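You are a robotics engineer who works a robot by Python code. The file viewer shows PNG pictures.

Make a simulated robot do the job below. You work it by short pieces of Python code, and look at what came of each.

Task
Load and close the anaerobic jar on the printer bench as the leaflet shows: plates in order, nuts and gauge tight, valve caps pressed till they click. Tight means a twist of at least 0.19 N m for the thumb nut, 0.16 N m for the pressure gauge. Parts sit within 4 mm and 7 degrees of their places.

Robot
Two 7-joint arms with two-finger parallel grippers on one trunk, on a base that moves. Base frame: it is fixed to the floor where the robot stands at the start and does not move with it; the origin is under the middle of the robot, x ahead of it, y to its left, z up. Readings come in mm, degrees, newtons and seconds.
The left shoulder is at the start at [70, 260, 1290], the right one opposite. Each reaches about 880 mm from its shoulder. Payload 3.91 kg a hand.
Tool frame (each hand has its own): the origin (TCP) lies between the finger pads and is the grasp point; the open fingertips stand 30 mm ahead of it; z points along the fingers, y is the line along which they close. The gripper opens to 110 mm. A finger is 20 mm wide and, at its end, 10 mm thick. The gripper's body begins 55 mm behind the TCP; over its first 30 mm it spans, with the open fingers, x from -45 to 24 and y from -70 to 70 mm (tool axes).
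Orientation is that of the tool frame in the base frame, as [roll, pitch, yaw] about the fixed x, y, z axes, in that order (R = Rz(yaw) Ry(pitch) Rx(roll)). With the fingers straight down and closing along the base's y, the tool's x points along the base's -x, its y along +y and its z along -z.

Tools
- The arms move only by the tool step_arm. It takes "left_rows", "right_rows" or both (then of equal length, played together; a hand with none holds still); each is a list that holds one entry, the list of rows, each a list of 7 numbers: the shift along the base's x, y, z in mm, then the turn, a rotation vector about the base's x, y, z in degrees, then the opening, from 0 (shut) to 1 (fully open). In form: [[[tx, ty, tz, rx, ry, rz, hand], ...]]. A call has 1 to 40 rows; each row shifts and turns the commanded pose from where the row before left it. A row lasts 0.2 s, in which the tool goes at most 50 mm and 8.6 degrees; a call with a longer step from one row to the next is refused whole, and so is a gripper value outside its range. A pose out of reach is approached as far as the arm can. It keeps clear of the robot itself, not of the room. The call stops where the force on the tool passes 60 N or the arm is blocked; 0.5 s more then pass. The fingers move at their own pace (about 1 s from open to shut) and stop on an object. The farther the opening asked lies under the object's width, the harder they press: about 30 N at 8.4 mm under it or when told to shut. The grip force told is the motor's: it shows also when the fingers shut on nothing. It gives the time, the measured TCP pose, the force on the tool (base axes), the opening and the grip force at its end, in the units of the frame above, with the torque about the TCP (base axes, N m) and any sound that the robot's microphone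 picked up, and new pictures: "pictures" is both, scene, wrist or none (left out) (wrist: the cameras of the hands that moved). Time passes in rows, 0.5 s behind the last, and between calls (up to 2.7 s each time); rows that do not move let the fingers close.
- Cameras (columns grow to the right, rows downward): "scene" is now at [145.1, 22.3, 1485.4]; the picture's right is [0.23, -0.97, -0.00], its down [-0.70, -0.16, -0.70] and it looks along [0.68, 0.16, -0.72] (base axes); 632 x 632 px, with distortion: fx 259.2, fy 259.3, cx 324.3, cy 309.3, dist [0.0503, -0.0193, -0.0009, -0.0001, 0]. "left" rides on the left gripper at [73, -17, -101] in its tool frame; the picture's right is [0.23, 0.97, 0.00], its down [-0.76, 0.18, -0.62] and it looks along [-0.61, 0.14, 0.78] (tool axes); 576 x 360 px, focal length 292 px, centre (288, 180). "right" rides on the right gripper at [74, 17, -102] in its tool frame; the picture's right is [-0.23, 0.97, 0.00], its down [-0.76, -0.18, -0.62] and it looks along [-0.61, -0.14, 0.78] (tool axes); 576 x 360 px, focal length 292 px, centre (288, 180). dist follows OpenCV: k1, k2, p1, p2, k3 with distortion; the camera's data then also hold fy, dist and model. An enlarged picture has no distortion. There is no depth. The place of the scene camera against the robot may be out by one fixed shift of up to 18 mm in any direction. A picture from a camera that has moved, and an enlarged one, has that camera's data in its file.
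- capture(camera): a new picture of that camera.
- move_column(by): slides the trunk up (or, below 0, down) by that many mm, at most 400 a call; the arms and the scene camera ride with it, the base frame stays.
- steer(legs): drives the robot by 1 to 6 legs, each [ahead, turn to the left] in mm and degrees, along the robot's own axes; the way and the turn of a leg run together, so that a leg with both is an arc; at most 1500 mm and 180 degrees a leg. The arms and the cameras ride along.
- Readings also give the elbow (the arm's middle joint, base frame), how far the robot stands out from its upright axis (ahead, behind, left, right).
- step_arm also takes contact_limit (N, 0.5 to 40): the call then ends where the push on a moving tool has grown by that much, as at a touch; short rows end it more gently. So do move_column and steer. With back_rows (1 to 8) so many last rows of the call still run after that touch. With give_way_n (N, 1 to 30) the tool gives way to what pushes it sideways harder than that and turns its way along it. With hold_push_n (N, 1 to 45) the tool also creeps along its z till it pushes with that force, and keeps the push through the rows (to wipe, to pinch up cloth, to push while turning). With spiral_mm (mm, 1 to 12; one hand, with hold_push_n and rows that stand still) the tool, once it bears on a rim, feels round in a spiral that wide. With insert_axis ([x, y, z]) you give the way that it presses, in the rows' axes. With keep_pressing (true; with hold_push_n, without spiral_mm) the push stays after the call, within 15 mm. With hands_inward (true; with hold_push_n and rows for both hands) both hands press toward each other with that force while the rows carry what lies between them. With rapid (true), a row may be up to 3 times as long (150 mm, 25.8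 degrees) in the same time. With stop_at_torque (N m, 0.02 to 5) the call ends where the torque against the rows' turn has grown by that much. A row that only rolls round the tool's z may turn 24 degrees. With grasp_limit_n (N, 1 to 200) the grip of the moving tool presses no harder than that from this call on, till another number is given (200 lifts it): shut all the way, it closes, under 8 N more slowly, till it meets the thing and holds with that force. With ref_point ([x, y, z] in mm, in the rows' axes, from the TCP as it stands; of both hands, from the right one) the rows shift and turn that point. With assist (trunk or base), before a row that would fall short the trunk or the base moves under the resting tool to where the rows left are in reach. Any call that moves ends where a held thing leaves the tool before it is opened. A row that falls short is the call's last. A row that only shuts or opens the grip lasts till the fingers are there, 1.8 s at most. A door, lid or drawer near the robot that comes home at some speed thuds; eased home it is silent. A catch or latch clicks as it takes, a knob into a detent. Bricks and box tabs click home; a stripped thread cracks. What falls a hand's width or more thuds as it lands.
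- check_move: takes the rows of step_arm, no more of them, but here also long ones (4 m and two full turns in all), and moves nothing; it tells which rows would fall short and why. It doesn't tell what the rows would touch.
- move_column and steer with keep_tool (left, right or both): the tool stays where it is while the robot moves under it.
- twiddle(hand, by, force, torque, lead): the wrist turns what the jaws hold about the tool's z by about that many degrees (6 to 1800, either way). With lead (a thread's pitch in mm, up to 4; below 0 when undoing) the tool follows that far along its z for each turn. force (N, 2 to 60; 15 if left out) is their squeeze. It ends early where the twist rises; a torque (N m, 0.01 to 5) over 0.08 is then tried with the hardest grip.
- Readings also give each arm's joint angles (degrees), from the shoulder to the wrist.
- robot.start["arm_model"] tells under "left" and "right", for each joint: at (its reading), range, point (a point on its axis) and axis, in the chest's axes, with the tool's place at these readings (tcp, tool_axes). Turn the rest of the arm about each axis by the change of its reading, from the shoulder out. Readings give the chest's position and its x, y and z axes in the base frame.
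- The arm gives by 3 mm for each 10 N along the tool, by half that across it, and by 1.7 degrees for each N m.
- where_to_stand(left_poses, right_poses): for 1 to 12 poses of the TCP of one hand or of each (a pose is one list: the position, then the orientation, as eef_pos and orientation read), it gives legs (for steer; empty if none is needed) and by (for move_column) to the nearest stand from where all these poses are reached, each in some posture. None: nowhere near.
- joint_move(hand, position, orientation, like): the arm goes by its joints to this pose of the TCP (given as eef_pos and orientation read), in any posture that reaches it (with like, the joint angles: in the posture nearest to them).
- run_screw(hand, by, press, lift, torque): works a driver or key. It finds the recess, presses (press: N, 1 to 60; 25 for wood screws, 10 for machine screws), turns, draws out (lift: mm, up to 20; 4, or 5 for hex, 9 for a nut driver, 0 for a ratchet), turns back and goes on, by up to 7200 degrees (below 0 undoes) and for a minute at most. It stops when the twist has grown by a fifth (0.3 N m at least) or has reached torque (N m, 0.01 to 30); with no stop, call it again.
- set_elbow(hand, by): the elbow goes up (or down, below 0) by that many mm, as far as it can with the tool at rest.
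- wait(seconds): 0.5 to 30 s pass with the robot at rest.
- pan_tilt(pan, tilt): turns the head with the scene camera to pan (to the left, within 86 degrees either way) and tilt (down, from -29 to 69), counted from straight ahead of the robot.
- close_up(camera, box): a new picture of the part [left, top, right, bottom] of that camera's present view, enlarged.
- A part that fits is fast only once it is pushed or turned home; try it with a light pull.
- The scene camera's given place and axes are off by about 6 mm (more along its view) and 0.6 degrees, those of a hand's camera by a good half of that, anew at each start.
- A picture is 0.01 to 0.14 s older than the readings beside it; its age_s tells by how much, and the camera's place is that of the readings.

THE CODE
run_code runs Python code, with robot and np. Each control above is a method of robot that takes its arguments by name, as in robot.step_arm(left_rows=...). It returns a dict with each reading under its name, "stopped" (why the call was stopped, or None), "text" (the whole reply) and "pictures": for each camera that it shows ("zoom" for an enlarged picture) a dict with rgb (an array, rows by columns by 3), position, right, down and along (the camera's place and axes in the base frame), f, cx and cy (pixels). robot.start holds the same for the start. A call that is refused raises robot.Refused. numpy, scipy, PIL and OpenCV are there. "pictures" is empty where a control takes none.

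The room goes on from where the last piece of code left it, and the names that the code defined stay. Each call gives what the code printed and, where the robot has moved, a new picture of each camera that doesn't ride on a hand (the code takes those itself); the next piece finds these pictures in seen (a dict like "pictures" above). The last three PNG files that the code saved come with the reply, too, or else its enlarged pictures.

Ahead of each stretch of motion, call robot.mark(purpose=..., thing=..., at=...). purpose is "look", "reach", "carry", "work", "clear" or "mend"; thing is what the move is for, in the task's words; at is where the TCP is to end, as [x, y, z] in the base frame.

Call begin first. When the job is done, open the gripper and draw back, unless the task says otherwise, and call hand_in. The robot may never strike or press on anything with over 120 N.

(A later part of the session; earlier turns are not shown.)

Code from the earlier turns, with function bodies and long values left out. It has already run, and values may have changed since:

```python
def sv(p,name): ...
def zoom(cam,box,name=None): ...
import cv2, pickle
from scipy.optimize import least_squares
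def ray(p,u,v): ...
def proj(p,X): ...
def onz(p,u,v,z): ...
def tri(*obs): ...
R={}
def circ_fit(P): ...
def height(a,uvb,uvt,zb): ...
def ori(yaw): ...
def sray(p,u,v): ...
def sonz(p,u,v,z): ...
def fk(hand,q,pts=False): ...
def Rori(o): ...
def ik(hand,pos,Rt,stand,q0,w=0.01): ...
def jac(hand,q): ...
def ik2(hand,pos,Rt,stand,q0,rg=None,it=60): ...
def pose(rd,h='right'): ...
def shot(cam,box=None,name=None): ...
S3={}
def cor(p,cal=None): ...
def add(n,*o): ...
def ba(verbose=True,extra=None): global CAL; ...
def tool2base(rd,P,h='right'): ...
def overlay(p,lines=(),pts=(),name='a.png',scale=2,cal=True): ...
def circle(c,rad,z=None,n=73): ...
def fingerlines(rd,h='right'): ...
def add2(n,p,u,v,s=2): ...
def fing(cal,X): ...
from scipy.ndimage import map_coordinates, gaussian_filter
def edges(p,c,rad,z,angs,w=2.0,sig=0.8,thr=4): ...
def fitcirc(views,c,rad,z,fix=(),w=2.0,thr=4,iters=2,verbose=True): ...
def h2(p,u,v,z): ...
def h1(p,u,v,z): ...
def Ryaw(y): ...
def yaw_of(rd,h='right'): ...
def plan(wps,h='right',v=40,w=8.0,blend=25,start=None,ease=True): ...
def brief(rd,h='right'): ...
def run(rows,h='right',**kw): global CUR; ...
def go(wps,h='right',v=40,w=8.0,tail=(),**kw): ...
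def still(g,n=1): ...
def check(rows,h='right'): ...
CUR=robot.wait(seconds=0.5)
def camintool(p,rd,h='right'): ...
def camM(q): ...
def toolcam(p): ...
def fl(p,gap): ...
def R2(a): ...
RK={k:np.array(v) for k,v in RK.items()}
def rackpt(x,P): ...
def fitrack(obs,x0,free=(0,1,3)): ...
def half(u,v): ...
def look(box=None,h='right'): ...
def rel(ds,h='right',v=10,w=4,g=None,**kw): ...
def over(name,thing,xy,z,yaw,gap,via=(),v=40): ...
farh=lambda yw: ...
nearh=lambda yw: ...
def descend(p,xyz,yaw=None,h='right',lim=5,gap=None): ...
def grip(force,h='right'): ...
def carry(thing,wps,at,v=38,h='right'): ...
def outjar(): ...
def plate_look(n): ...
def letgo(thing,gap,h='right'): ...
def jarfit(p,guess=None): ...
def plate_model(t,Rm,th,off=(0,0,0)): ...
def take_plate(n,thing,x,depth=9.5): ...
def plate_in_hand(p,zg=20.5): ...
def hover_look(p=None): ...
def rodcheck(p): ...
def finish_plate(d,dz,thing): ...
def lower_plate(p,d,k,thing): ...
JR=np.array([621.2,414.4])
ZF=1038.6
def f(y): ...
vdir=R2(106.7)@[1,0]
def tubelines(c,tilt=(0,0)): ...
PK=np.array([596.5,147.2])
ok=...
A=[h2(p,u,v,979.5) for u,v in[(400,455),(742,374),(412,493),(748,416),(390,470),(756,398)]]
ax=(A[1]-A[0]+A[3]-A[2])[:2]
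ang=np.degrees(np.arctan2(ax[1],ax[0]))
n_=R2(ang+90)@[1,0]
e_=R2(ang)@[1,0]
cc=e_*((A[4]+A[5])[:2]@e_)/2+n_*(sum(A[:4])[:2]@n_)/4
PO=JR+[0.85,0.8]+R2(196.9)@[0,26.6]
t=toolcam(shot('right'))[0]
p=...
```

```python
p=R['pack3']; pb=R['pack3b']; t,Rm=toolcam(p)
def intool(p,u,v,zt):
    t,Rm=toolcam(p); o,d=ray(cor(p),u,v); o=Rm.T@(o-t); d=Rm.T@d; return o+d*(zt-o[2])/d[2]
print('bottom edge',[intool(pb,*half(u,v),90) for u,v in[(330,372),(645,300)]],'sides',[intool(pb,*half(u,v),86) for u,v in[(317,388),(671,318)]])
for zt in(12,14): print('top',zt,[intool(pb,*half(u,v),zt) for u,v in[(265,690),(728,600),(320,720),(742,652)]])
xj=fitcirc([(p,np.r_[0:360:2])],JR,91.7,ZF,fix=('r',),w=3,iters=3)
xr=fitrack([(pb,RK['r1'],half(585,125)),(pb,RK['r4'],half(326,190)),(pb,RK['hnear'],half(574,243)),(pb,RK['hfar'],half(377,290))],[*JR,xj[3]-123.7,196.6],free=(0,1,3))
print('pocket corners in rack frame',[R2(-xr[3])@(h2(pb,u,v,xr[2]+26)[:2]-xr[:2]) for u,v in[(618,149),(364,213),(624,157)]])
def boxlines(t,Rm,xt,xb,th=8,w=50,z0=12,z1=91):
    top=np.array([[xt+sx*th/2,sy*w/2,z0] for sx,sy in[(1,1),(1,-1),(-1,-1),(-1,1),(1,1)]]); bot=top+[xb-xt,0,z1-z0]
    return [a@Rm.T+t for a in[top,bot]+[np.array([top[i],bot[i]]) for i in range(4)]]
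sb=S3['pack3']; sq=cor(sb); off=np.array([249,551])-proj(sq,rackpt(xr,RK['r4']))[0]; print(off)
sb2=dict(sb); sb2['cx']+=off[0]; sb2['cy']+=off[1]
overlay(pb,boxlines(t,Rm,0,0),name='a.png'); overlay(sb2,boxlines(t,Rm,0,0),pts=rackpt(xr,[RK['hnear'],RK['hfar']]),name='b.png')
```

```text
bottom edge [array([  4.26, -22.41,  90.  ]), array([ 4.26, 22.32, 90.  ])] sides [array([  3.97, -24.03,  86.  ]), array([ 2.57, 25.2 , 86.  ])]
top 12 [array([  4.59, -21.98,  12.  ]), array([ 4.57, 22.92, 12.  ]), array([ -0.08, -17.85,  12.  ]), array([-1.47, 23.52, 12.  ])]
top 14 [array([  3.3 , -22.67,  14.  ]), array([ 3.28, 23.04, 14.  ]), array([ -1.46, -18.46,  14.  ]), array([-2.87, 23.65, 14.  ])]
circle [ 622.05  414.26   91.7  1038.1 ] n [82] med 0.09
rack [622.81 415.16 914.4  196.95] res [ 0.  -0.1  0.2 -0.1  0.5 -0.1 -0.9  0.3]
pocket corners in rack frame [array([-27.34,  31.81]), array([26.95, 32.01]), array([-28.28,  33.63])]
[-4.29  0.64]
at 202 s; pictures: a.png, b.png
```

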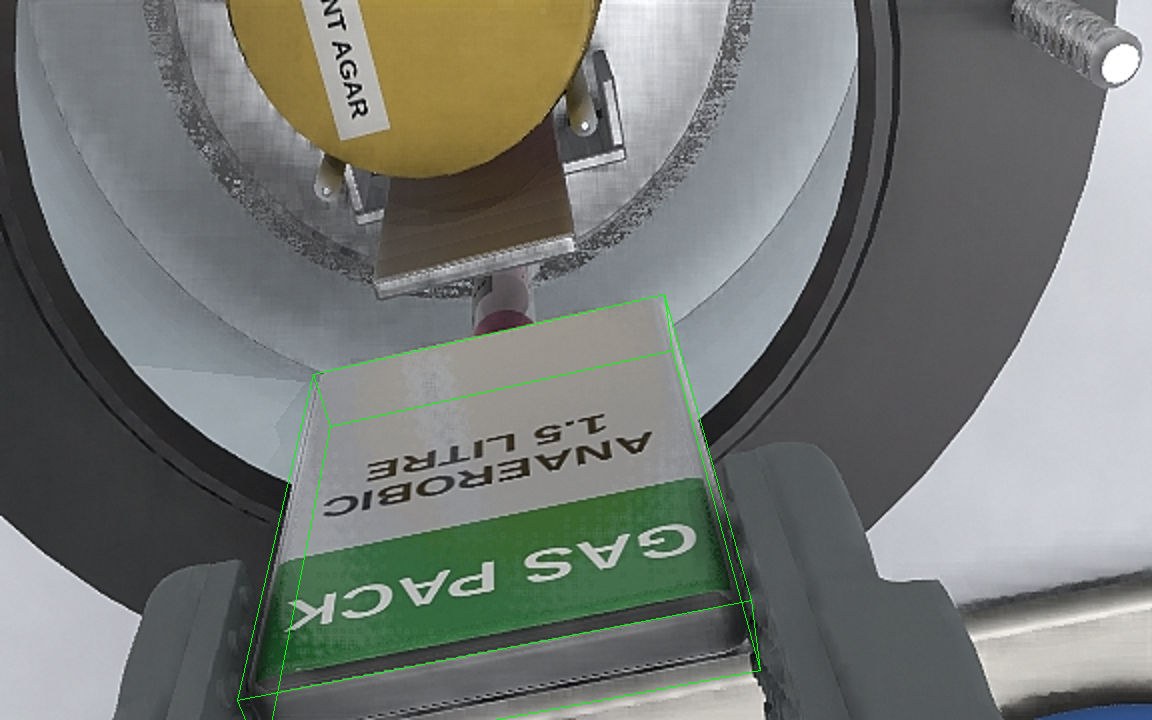

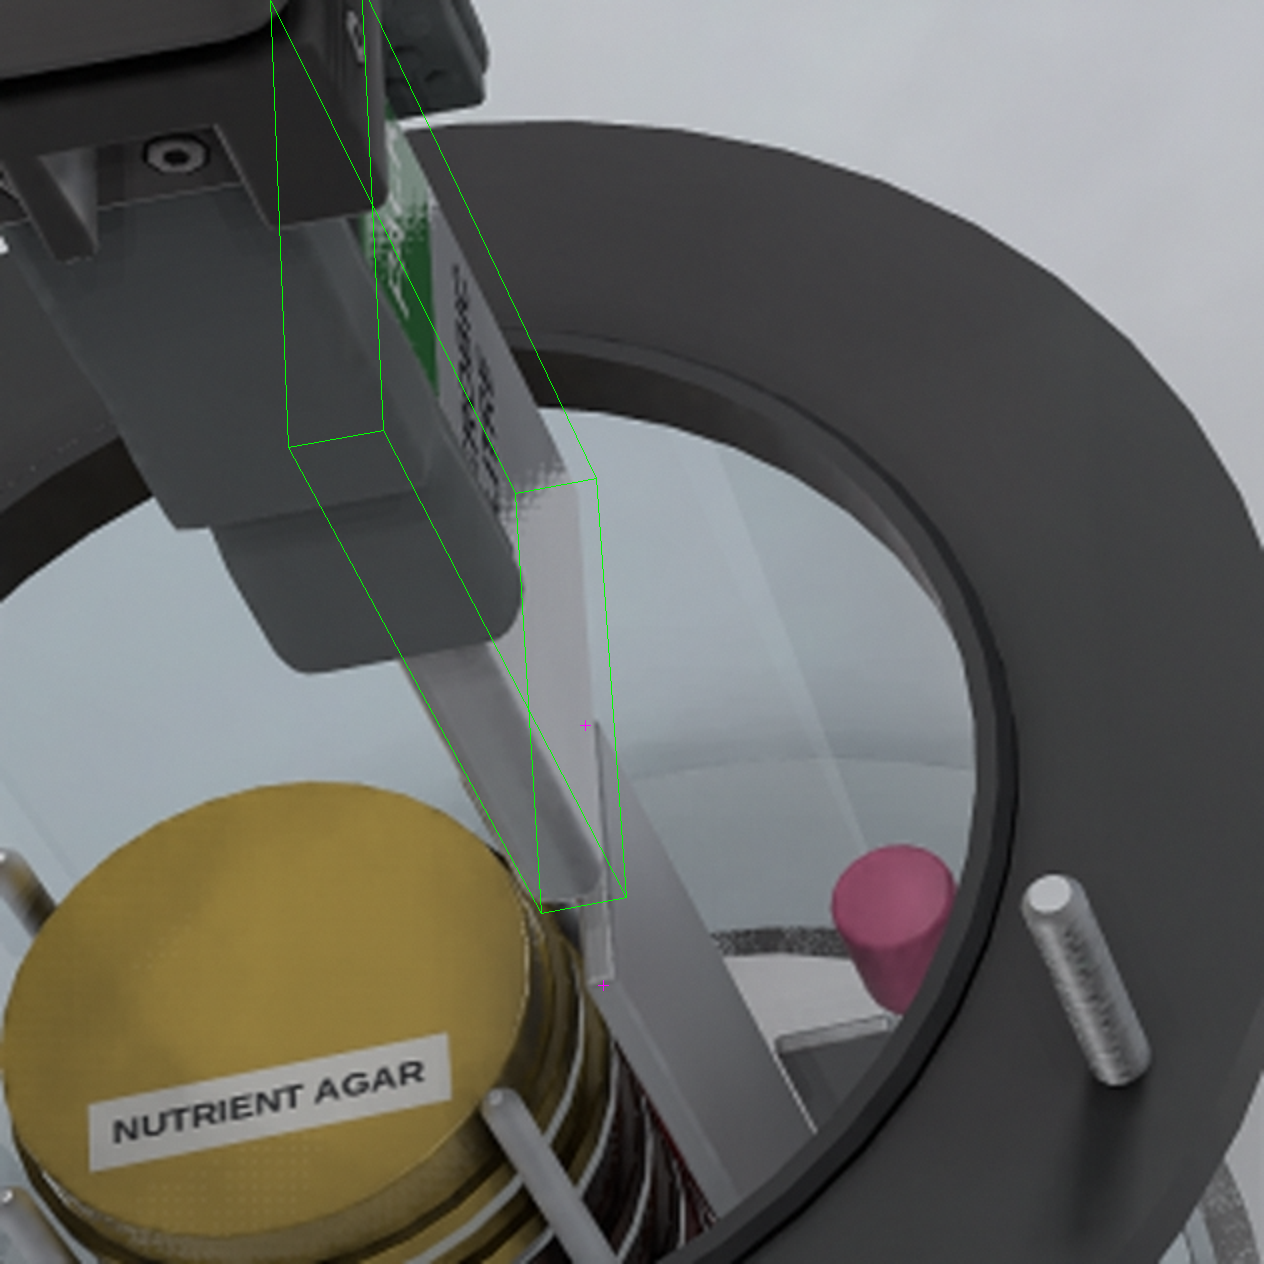

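```python
FOOT=np.array([0.7,0,91]); RREL=xr[:2]-xj[:2]
Rn=Ryaw(xr[3]-90)
tg=np.r_[rackpt(xr,[-0.2,27.6,0])[0][:2],948]-Rn@FOOT; print(tg)
rows=plan([(np.r_[tg[:2],t[2]-12],Rn,None),(tg,Rn,None)],v=5,start=(t,Rm))
run(rows,contact_limit=3)
p=look([60,0,540,300]); t,Rm=toolcam(p); R['pack4']=p
xl=fitcirc([(p,np.r_[-30:50:3,160:240:3])],JR,60,ZF+2.6,fix=('r','z'),w=3,thr=2,iters=3)
xl=fitcirc([(p,np.r_[-30:50:3,160:240:3])],xl,60,ZF+2.6,fix=('r',),w=1.0,thr=2)
xr2=np.r_[xl[:2]+RREL,xl[3]-126.3,196.9]
overlay(p,[circle(xl,60,xl[3])]+boxlines(t,Rm,0.7,0.7),pts=rackpt(xr2,[RK[k] for k in('r1','r4','hnear','hfar')]),name='a.png')
ft=t+Rm@FOOT; print('foot in rack',R2(-196.9)@(ft[:2]-xr2[:2]),ft[2]-xr2[2])
```

```text
[ 631.25  388.15 1039.  ]
t=207.0 right: pos [628.9, 390.0, 1038.1] ori [-179.8, 0.1, 107.0] F [-0.1, -1.8, 0.2] T [0.01, 0.03, -0.01] gap 49.1 gf 13.6 q [94.7, -6.4, -120.4, 82.1, -60.1, 8.7, -78.3] stopped: None
   > right joints allow a turn about the tool's z of: [260.0, -110.0]
   > stops so far: 1, the hardest at 65 N
toolcam [ 629.7   388.99 1038.87] [179.85   0.35 106.93] gap 49.1
circle [ 622.15  412.83   60.   1041.2 ] n [47] med 0.06
circle [ 622.15  412.8    60.   1041.15] n [47] med 0.05
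foot in rack [ 0.44 25.47] 33.0220418279639
at 207 s; pictures: scene, a.png
```

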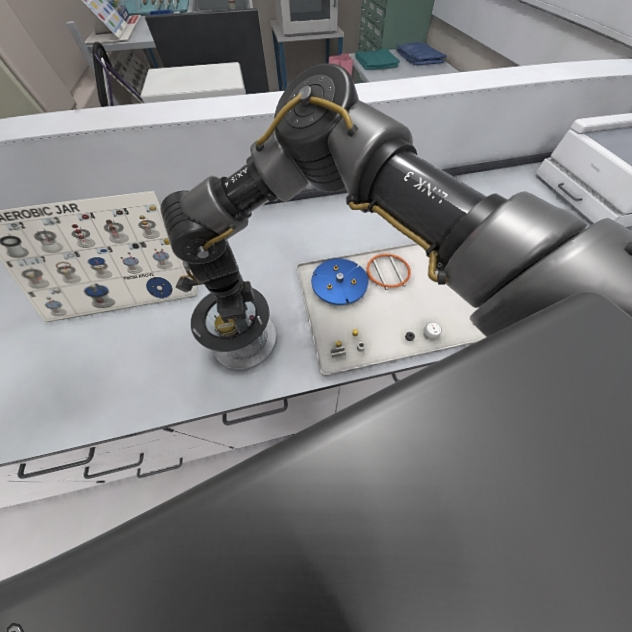

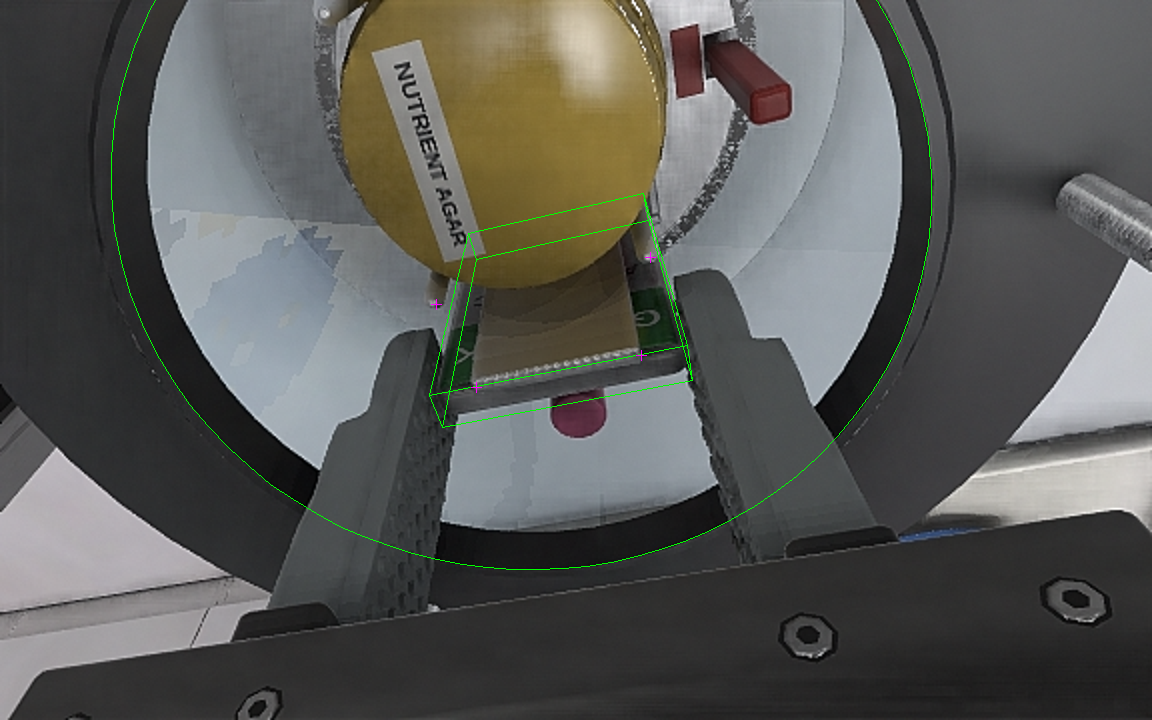

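```python
rel([(0.7,-0.8,-3),(0.7,-0.8,-37)],v=3.5,contact_limit=4)
p=look([60,0,540,300]); t,Rm=toolcam(p); print('foot',t+Rm@FOOT); sv(p,'a.png')
```

```text
t=209.9 right: pos [629.0, 389.7, 1007.4] ori [-179.8, 0.0, 107.0] F [1.1, 0.5, 1.1] T [0.08, 0.07, -0.05] gap 49.1 gf 13.2 q [91.2, -6.9, -122.3, 79.2, -58.2, 7.1, -80.0] stopped: stopped in row 12 (right hand): the force on the tool changed by as much as was asked; the commanded pose now lies on the row's line, as far along as the tool got
   > right joints allow a turn about the tool's z of: [260.0, -100.0]
   > stops so far: 1, the hardest at 65 N
   > stopped in row 12 (right hand): the force on the tool changed by as much as was asked; the commanded pose now lies on the row's line, as far along as the tool got
toolcam [ 630.73  389.77 1008.01] [-179.96    0.18  106.88] gap 49.1
foot [630.55 390.15 917.01]
at 210 s; pictures: scene, a.png
```

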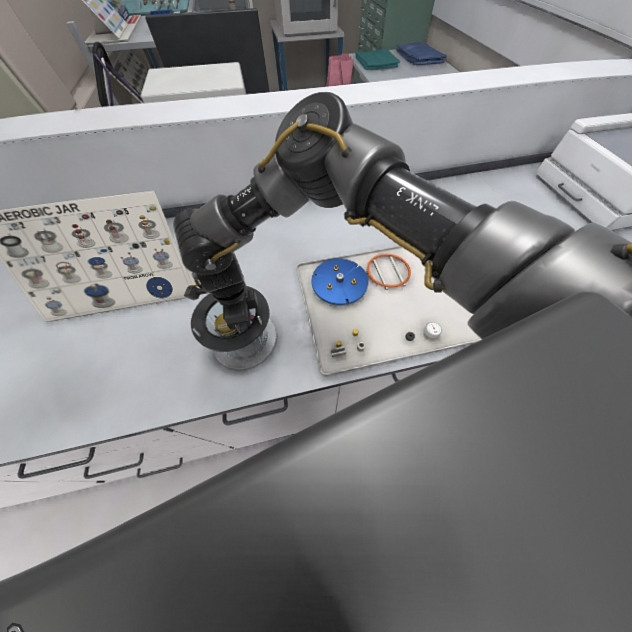

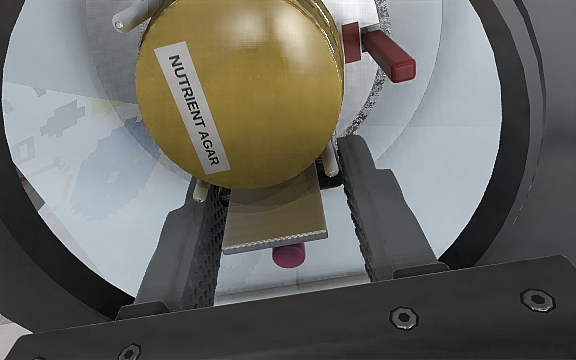

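```python
letgo('gas pack',56)
po=shot('scene',[364,246,416,298])
xo=fitcirc([(R['b'],np.r_[-60:100:3])],[901,-8],71,915,fix=('z',),w=4,iters=3)
xo=fitcirc([(R['b'],np.r_[-60:100:3]),(po,np.r_[-70:60:3])],xo,71,915,w=2,iters=3)
xi=fitcirc([(R['b'],np.r_[140:260:3]),(po,np.r_[130:240:3])],xo,65,xo[3],fix=('x','y','z'),w=2,iters=2)
overlay(po,[circle(xo,xo[2],xo[3]),circle(xo,xi[2],xo[3])],name='a.png')
overlay(R['b'],[circle(xo,xo[2],xo[3]),circle(xo,xi[2],xo[3])],name='b.png')
```

```text
t=210.5 right: pos [629.3, 389.8, 1007.1] ori [-179.8, 0.0, 107.0] F [-0.2, 0.2, -0.7] T [0.01, -0.02, -0.02] gap 56.1 gf 0.1 q [91.2, -7.0, -122.4, 79.1, -58.2, 7.1, -80.1] stopped: None
   > right joints allow a turn about the tool's z of: [260.0, -100.0]
   > stops so far: 1, the hardest at 65 N
circle [899.6  -10.12  72.13 915.  ] n [54] med 0.07
circle [899.99 -10.    71.91 914.85] n [54, 31] med 0.15
circle [899.99 -10.    64.52 914.85] n [40, 22] med 0.15
at 211 s; pictures: scene, a.png, b.png
```

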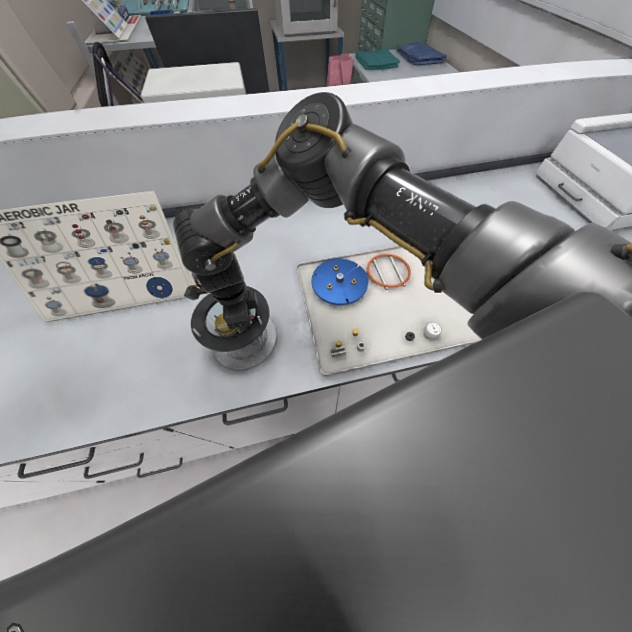

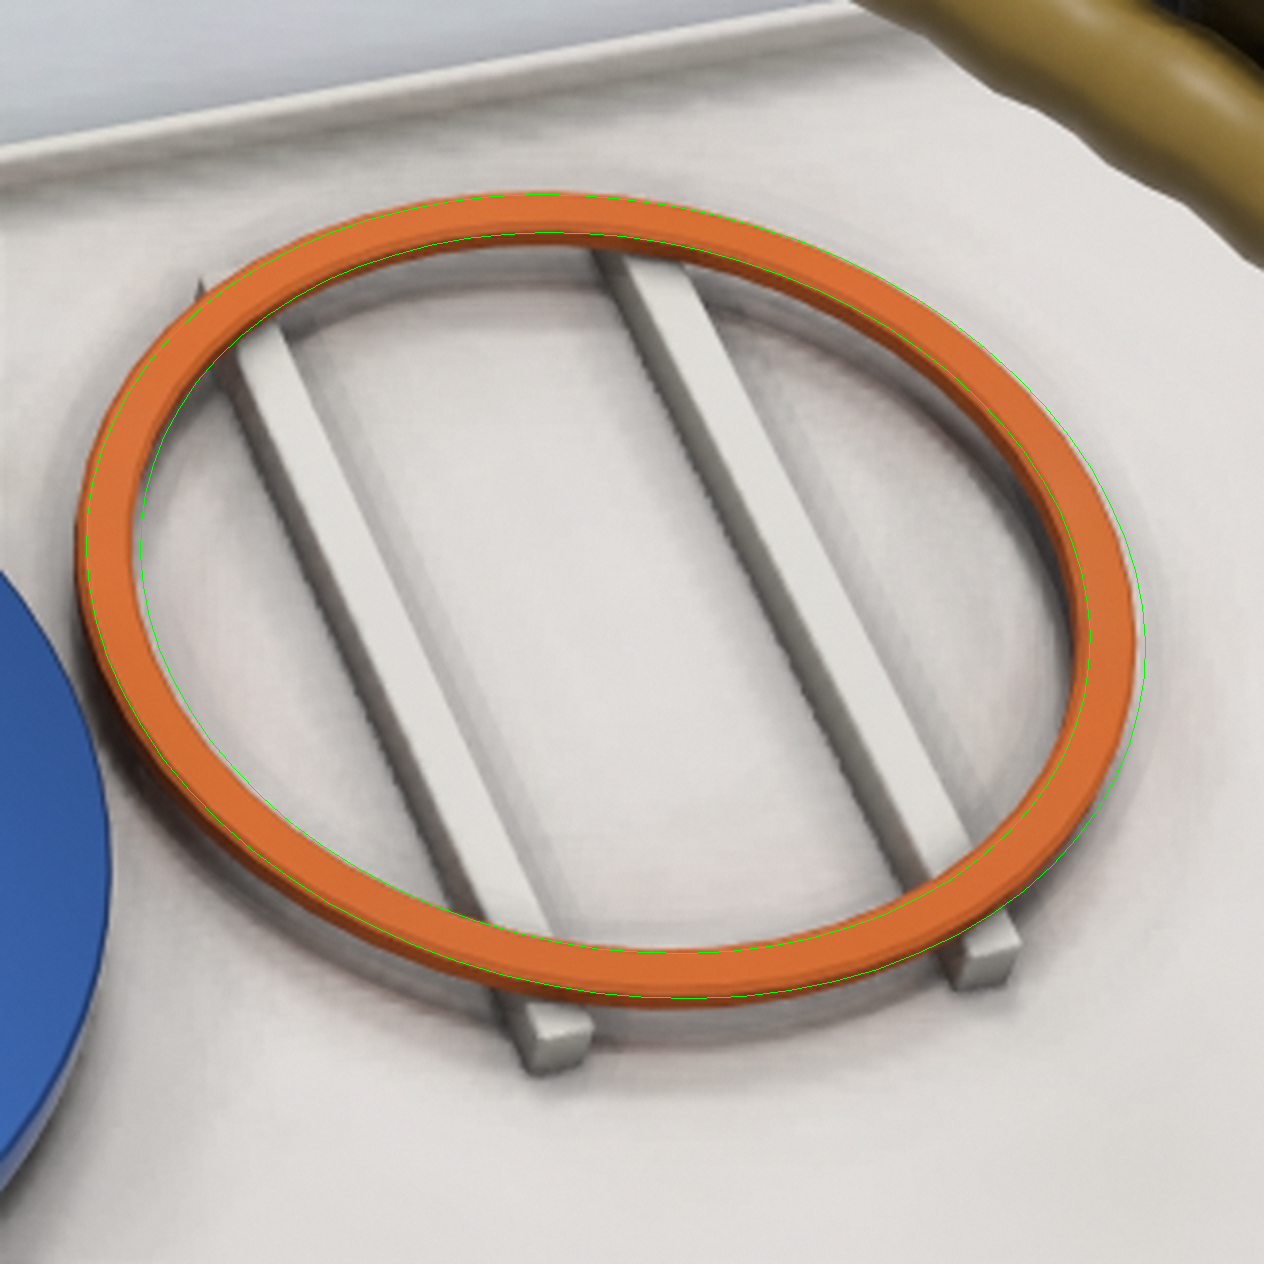

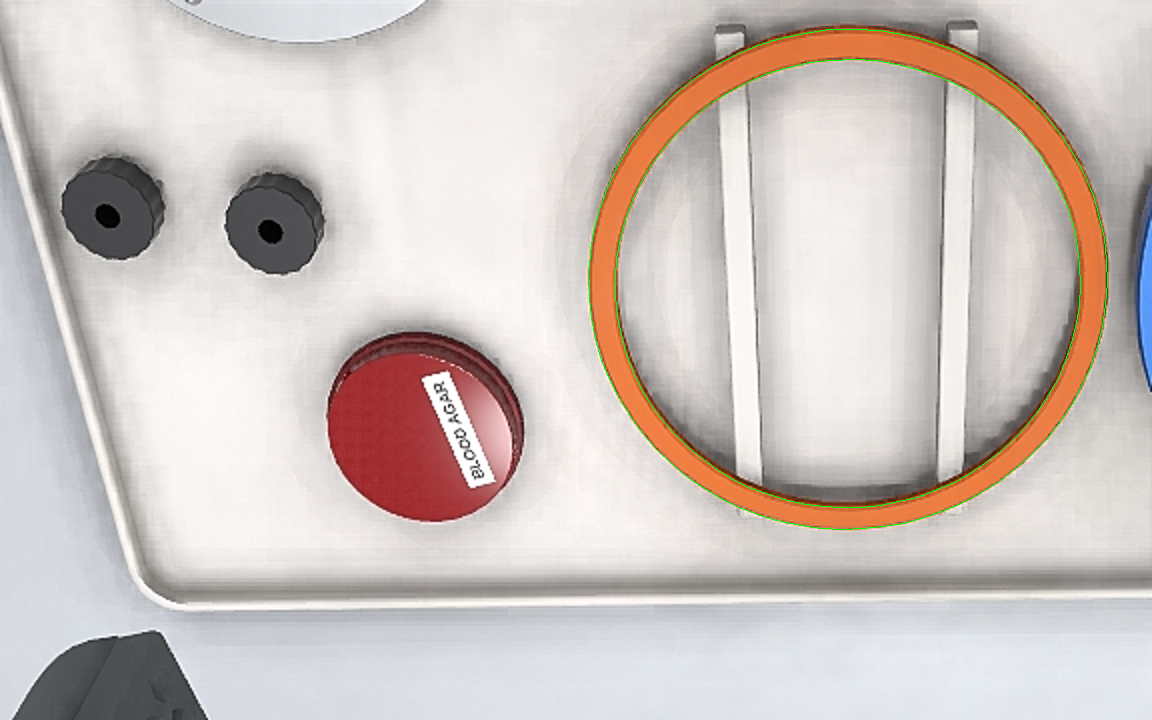

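```python
udir=R2(16.7)@[1,0]; G=np.array([900,-9.5])-68.3*udir
t=toolcam(shot('right'))[0]
ok=over('ring','sealing ring',G,985,466.7,26,via=[(t+[0,0,22],None,56),([t[0],t[1],1112],None,56),([665,340,1125],466.7,45),([815,20,1040],466.7,26)],v=34)
if ok:
    p=look([200,0,576,235]); R['ring']=p
    xo=fitcirc([(p,np.r_[170:370:3])],[900,-9.5],72,915,fix=('z','r'),w=3,iters=3)
    xo=fitcirc([(p,np.r_[200:370:3])],xo,72,915,fix=('r',),w=1.5,iters=2)
    overlay(p,fl(p,CUR['right_finger_gap'])+[circle(xo,72,xo[3]),circle(xo,64.5,xo[3])],name='a.png')
    shot('scene',[205,290,275,360],'b.png')
```

```text
t=215.4 right: pos [833.9, -31.2, 985.0] ori [-179.7, 0.0, 107.2] F [0.0, -0.5, 0.4] T [-0.01, -0.01, 0.03] gap 25.5 gf 0.1 q [89.1, 55.1, -122.2, 91.8, -57.4, -1.2, -131.7] stopped: None
   > right joints allow a turn about the tool's z of: [310.0, -40.0]
   > stops so far: 1, the hardest at 65 N
toolcam [835.56 -31.89 984.7 ] [-179.73    0.04  107.18] gap 25.5
circle [899.85  -9.59  72.   915.  ] n [59] med 0.09
circle [899.63  -9.22  72.   915.4 ] n [49] med 0.08
at 215 s; pictures: scene, a.png, b.png
```

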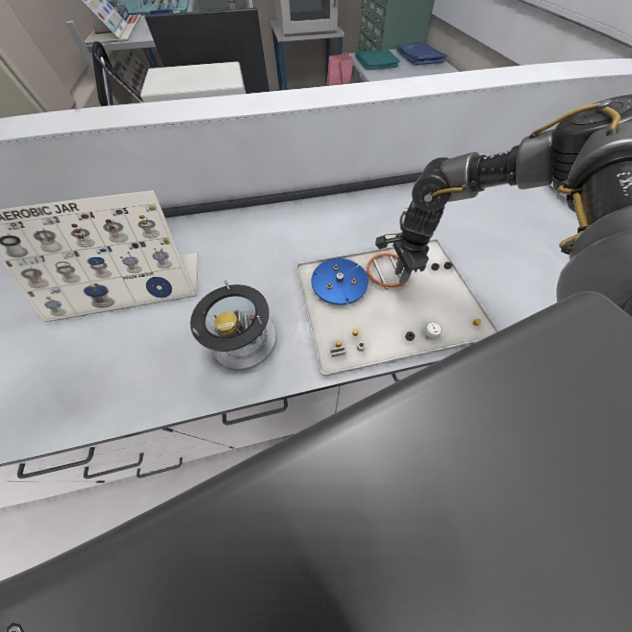

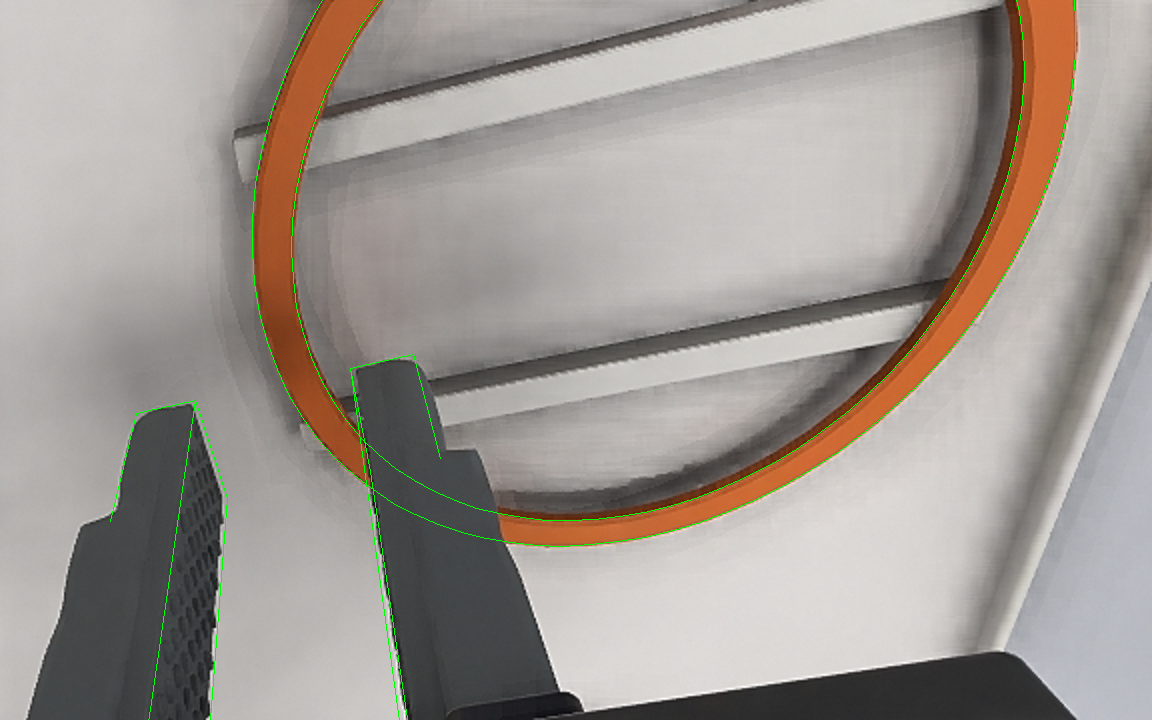

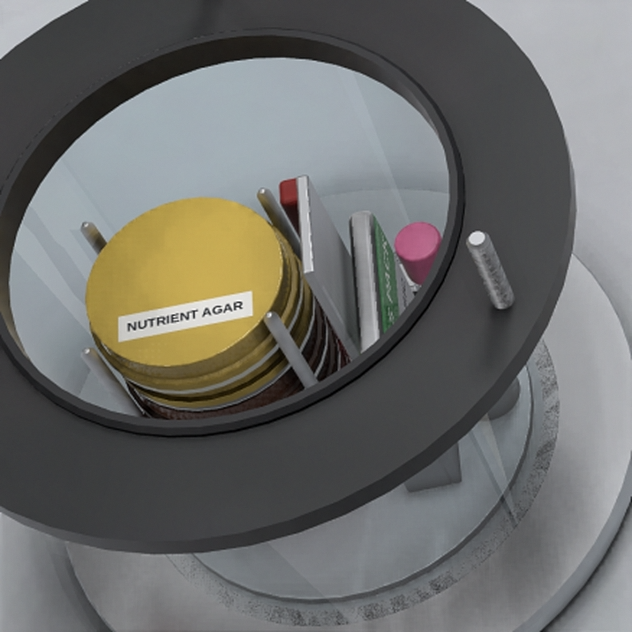

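```python
sb=shot('scene',[228,303,262,337]); sq=cor(sb)
xrs=np.array([*JR+[0.8,0.85],914.7,196.9])
def rackbox(xr,b0,b1,th=7.5,h=78.5,w=50):
    top=np.array([[sa*w/2,b1+sb_*th/2,h] for sa,sb_ in[(1,1),(1,-1),(-1,-1),(-1,1),(1,1)]]); bot=top+[0,b0-b1,-h]
    return [rackpt(xr,a) for a in[top]+[np.array([top[i],bot[i]]) for i in range(4)]]
hb=rackpt(xrs,[[15.8,18.9,113.6],[15.8,21.5,113.6],[-15.8,21.5,113.6],[-15.8,18.9,113.6],[15.8,18.9,113.6]])
overlay(sb,rackbox(xrs,26.7,26.7)+[hb,circle(rackpt(xrs,[0,45.9,93.5])[0],6.5)],name='a.png')
```

```text
at 215 s; pictures: a.png
```

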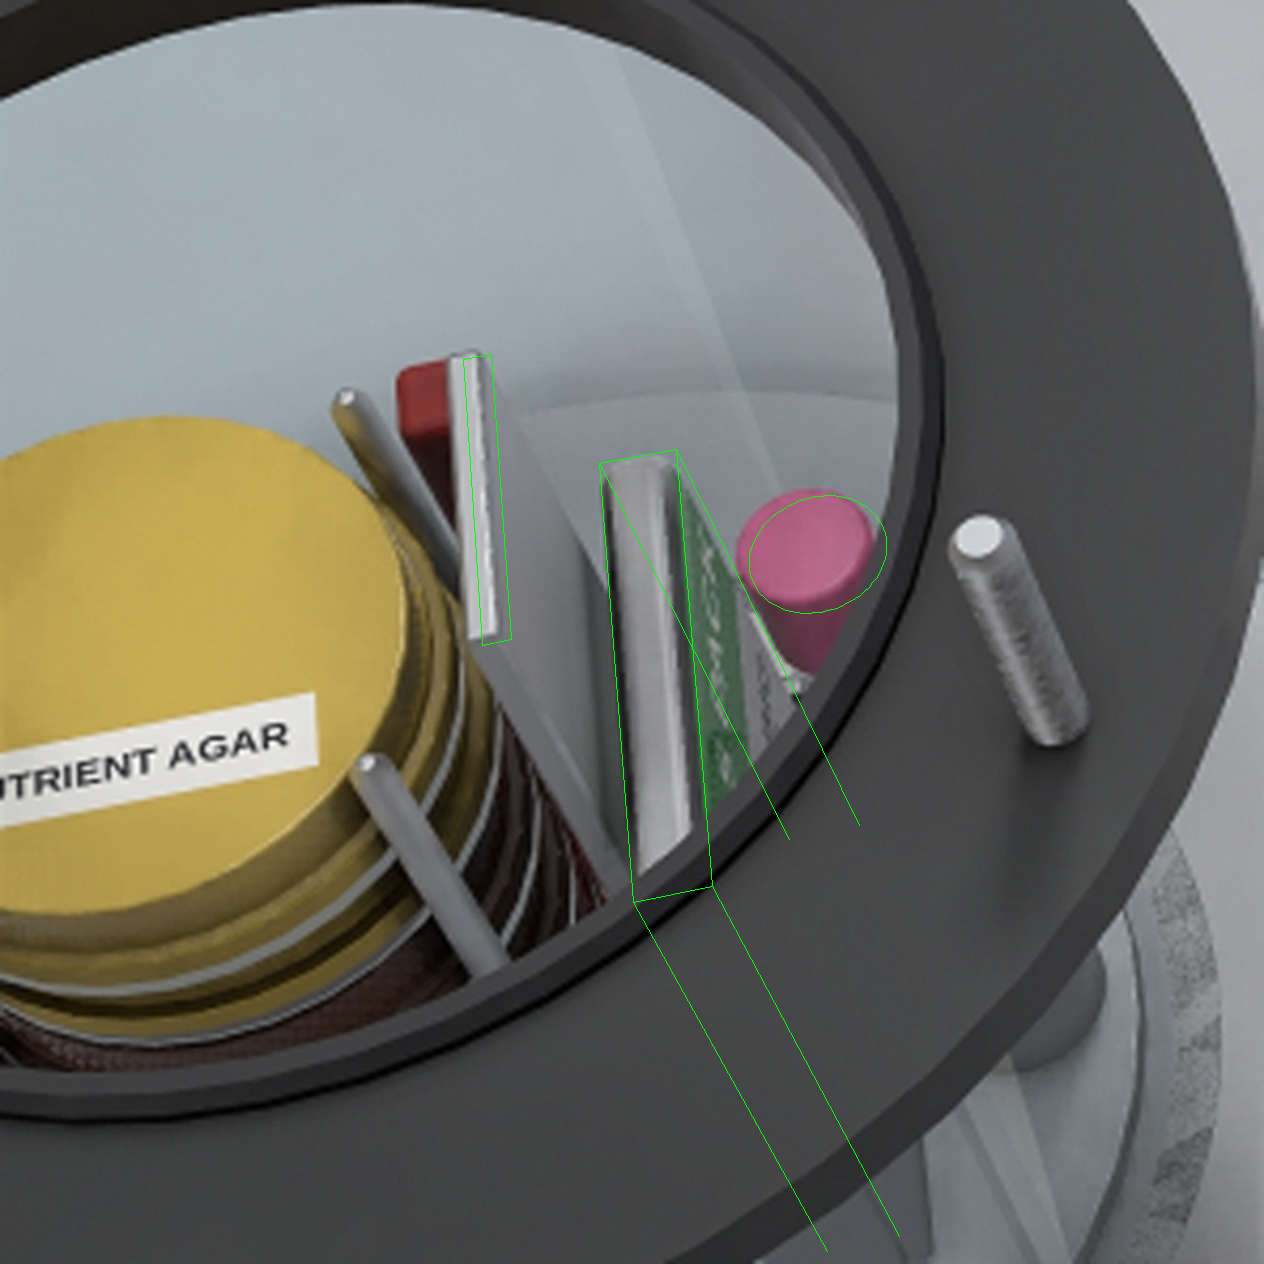

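```python
G=xo[:2]-68.2*udir
robot.mark(purpose='reach',thing='sealing ring',at=[G[0],G[1],943])
descend(R['ring'],[G[0],G[1],943],466.7)
p=look([200,0,576,235]); t,Rm=toolcam(p)
x2=fitcirc([(p,np.r_[225:370:3])],xo,72,xo[3],fix=('r',),w=2.5,iters=3)
print('ring in tool',Rm.T@(np.r_[x2[:2],x2[3]]-t))
overlay(p,fl(p,CUR['right_finger_gap'])+[circle(x2,72,x2[3]),circle(x2,64.5,x2[3])],name='a.png')
```

```text
t=217.6 right: pos [832.2, -27.6, 942.9] ori [180.0, 0.1, 106.7] F [-0.5, -0.2, -0.3] T [0.01, -0.02, -0.04] gap 25.5 gf 0.1 q [83.3, 52.6, -122.1, 87.8, -52.5, -2.9, -132.2] stopped: None
   > right joints allow a turn about the tool's z of: [320.0, -40.0]
   > stops so far: 1, the hardest at 65 N
toolcam [833.31 -27.91 943.08] [179.75   0.3  106.68] gap 25.5
circle [899.79  -9.77  72.   914.88] n [35] med 0.07
ring in tool [-1.56 68.77 28.51]
at 218 s; pictures: scene, a.png
```

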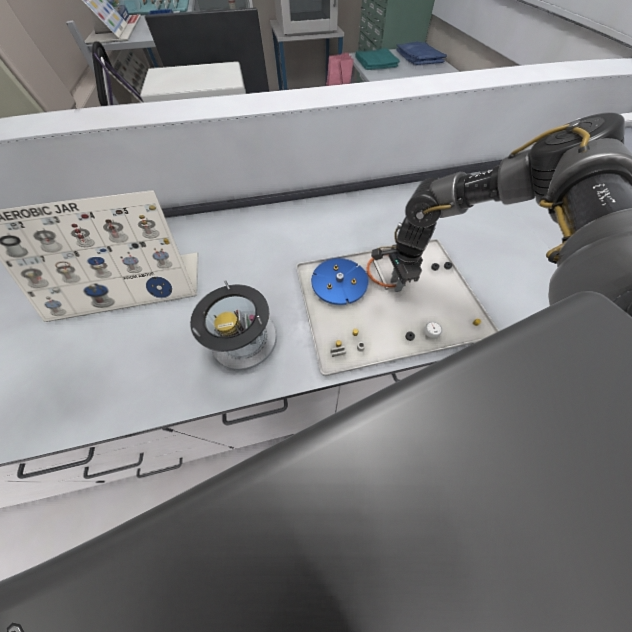

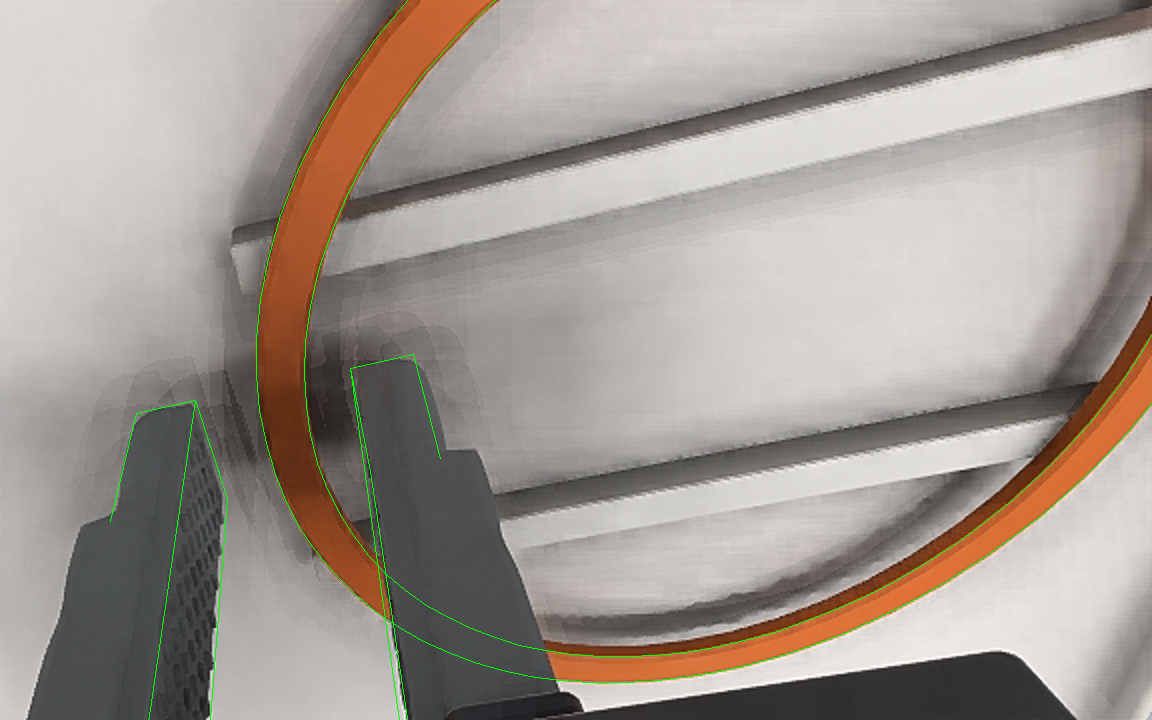

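```python
sh=-1.3*vdir+0.5*udir
run([[sh[0],sh[1],-2.6,0,0,0,0.16],[0,0,0,0,0,0,0.16],[0,0,0,0,0,0,0],[0,0,0,0,0,0,0]],grasp_limit_n=30)
def fit3d(views,c,rad,w=2.0,iters=3,n0=(0,0),thr=4):
    """tilted circle: centre, normal slope; views: (picture, angles)"""
    x=np.r_[c,n0].astype(float)
    def basis(x):
        n=np.array([x[3],x[4],1]);n/=np.linalg.norm(n);e1=np.cross([0,1,0],n);e1/=np.linalg.norm(e1);return e1,np.cross(n,e1),n
    for it in range(iters):
        e1,e2,n=basis(x); E=[]
        for p,angs in views:
            q=cor(p); im=gaussian_filter(p['rgb'].astype(float),(.8,.8,0)); H,W=im.shape[:2]; ww=w if it==0 else max(1.0,w/2**it); ts=np.linspace(-ww,ww,81)
            for a in np.radians(angs):
                uv=proj(q,x[:3]+np.outer(rad+ts,np.cos(a)*e1+np.sin(a)*e2))
                if uv.min()<2 or uv[:,0].max()>W-3 or uv[:,1].max()>H-3: continue
                v=np.stack([map_coordinates(im[...,k],[uv[:,1],uv[:,0]],order=1) for k in range(3)],1)
                g=gaussian_filter(np.linalg.norm(np.gradient(v,axis=0),axis=1),2); k=g.argmax()
                if 2<k<78 and g[k]/np.linalg.norm(uv[1]-uv[0])>thr: E.append(ray(q,*uv[k]))
        O=np.array([e[0] for e in E]);D=np.array([e[1] for e in E])
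        def f(x):
            n=basis(x)[2]; P=O+D*(((x[:3]-O)@n)/(D@n))[:,None]; return np.linalg.norm(P-x[:3],axis=1)-rad
        s=least_squares(f,x,loss='cauchy',f_scale=0.25,x_scale=[1,1,1,.01,.01]); x=s.x
    e1,e2,n=basis(x); a=np.linspace(0,2*np.pi,97)
    print('centre',x[:3],'normal tilt deg',np.degrees(x[3:]),'n',len(E),'med',round(float(np.median(np.abs(s.fun))),2))
    return x,(lambda r,dz=0: x[:3]+dz*n+r*(np.outer(np.cos(a),e1)+np.outer(np.sin(a),e2)))
if 5<CUR['right_finger_gap']<10:
    robot.mark(purpose='carry',thing='sealing ring',at=[556,395,1071])
    rel([(0,0,30)],v=10)
    p=look([200,0,576,235]); t,Rm=toolcam(p)
    x3,cf=fit3d([(p,np.r_[225:370:3])],t+Rm@[0,68.2,26],72,w=4)
    print('in tool',Rm.T@(x3[:3]-t)); overlay(p,fl(p,CUR['right_finger_gap'])+[cf(72),cf(64.5)],name='a.png')
```

```text
t=218.8 right: pos [833.2, -28.1, 940.4] ori [179.9, -0.3, 106.7] F [-0.1, -0.5, 1.9] T [0.0, 0.02, 0.0] gap 7.2 gf 30.0 q [82.7, 52.8, -122.1, 87.2, -51.7, -2.6, -132.8] stopped: None
   > right joints allow a turn about the tool's z of: [320.0, -40.0]
   > stops so far: 1, the hardest at 65 N
t=220.1 right: pos [830.5, -28.3, 970.3] ori [179.9, -0.3, 106.7] F [-0.3, -0.5, -1.2] T [0.01, 0.03, 0.01] gap 7.2 gf 30.5 q [86.6, 54.7, -121.3, 91.0, -55.6, -2.4, -131.5] stopped: None
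   > right joints allow a turn about the tool's z of: [310.0, -50.0]
   > stops so far: 1, the hardest at 65 N
toolcam [834.23 -28.   970.83] [179.78  -0.37 106.6 ] gap 7.2
Traceback (most recent call last):
  File "code91", line 30, in <module>
    x3,cf=fit3d([(p,np.r_[225:370:3])],t+Rm@[0,68.2,26],72,w=4)
          ~~~~~^^^^^^^^^^^^^^^^^^^^^^^^^^^^^^^^^^^^^^^^^^^^^^^^
  File "code91", line 22, in fit3d
    s=least_squares(f,x,loss='cauchy',f_scale=0.25,x_scale=[1,1,1,.01,.01]); x=s.x
  File "code91", line 21, in f
    n=basis(x)[2]; P=O+D*(((x[:3]-O)@n)/(D@n))[:,None]; return np.linalg.norm(P-x[:3],axis=1)-rad
                            ~~~~~^~
ValueError: operands could not be broadcast together with shapes (3,) (0,)
at 220 s; pictures: scene, 337_zoom.png
```

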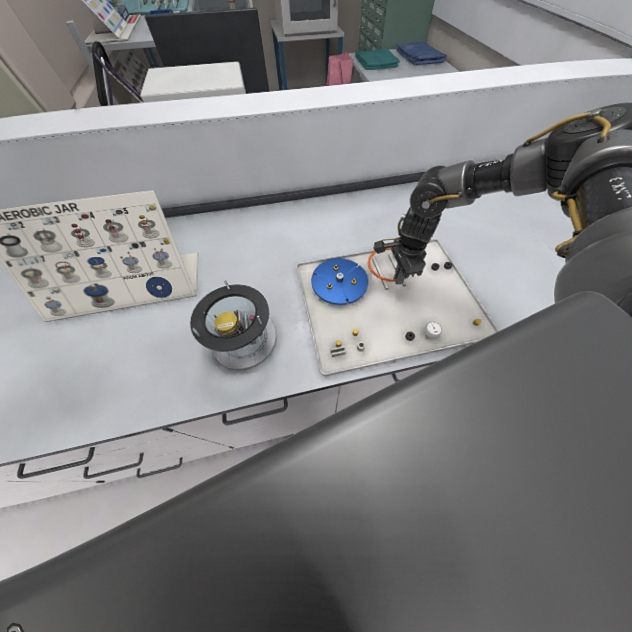

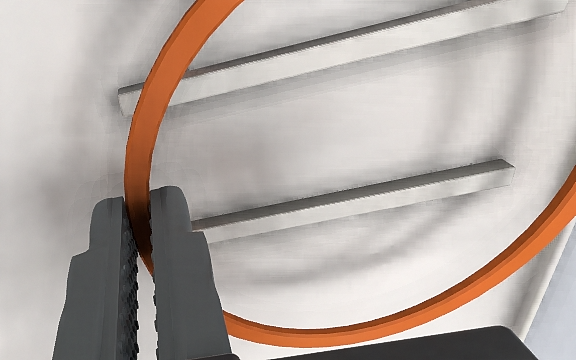

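```python
def orange(p):
    a=p['rgb'].astype(int); return (a[...,0]-a[...,2]>45)&(a[...,0]>a[...,1]*1.35)&(a[...,1]>a[...,2]*1.15)
def ringfit(pics,c0,n0=(0,0),wts=None):
    rays=[]
    for k,p in enumerate(pics):
        m=cv2.morphologyEx(orange(p).astype(np.uint8),cv2.MORPH_OPEN,np.ones((3,3),np.uint8)); ys,xs=np.nonzero(m)
        i=np.random.RandomState(0).choice(len(xs),min(1500,len(xs)),replace=False); q=cor(p)
        d=q['along']+np.outer((xs[i]-q['cx'])/q['f'],q['right'])+np.outer((ys[i]-q['cy'])/q['f'],q['down']); rays.append((q['position'],d,1 if wts is None else wts[k]))
    def f(x):
        n=np.array([x[3],x[4],1]);n/=np.linalg.norm(n); r=[]
        for o,d,w in rays:
            P=o+d*(((x[:3]-o)@n)/(d@n))[:,None]; r.append((np.linalg.norm(P-x[:3],axis=1)-68.25)*w)
        return np.concatenate(r)
    s=least_squares(f,np.r_[c0,n0],loss='soft_l1',f_scale=4,x_scale=[1,1,1,.01,.01]); x=s.x
    n=np.array([x[3],x[4],1]);n/=np.linalg.norm(n);e1=np.cross([0,1,0],n);e1/=np.linalg.norm(e1);e2=np.cross(n,e1);a=np.linspace(0,2*np.pi,97)
    print('ring mid',x[:3],'tilt',np.degrees(x[3:]),'rms',round(float(np.std(s.fun)),2))
    return x,(lambda r,dz=0: x[:3]+dz*n+r*(np.outer(np.cos(a),e1)+np.outer(np.sin(a),e2)))
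pf=shot('right'); t,Rm=toolcam(pf)
x3,cf=ringfit([pf],t+Rm@[0,68.2,28])
print('in tool',Rm.T@(x3[:3]-t))
ps=shot('scene',[360,235,430,305])
overlay(pf,[cf(72,1.5),cf(64.5,1.5)],name='a.png'); overlay(ps,[cf(72,1.5),cf(64.5,1.5)],name='b.png',scale=1)
```

```text
ring mid [899.38 -11.81 939.34] tilt [-3.37  1.71] rms 2.82
in tool [-3.3  66.95 31.72]
at 220 s; pictures: a.png, b.png
```

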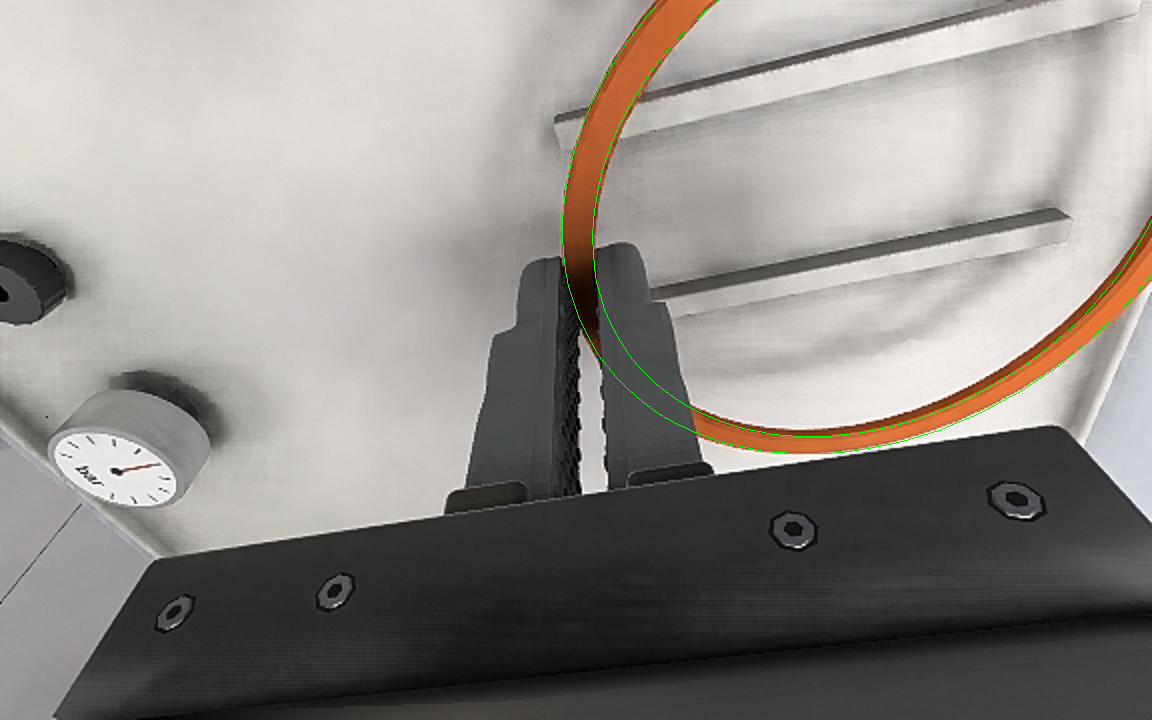

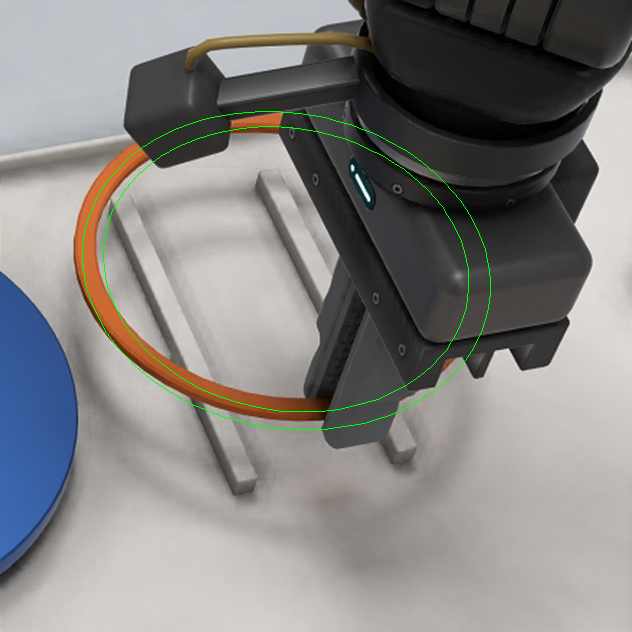

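```python
def orange(p):
    a=p['rgb'].astype(float); return (a[...,0]-a[...,2]>45)&(a[...,0]>a[...,1]*1.5)&(a[...,1]>a[...,2]*1.15)
x3,cf=ringfit([pf,ps],t+Rm@[0,68.2,28])
print('in tool',Rm.T@(x3[:3]-t))
x4,cf=fit3d([(pf,np.r_[235:370:3]),(ps,np.r_[45:120:3])],x3[:3]+[0,0,1.5],72,w=2.5,n0=x3[3:]); print('in tool',Rm.T@(x4[:3]-t))
overlay(pf,[cf(72),cf(64.5)],name='a.png'); overlay(ps,[cf(72),cf(64.5)],name='b.png',scale=1)
```

```text
ring mid [899.69  -8.52 943.15] tilt [-0.19  1.33] rms 2.71
in tool [-0.22 68.19 27.94]
centre [896.4   -7.4  946.36] normal tilt deg [-1.65  0.57] n 60 med 0.09
in tool [ 1.82 65.38 24.73]
at 220 s; pictures: a.png, b.png
```

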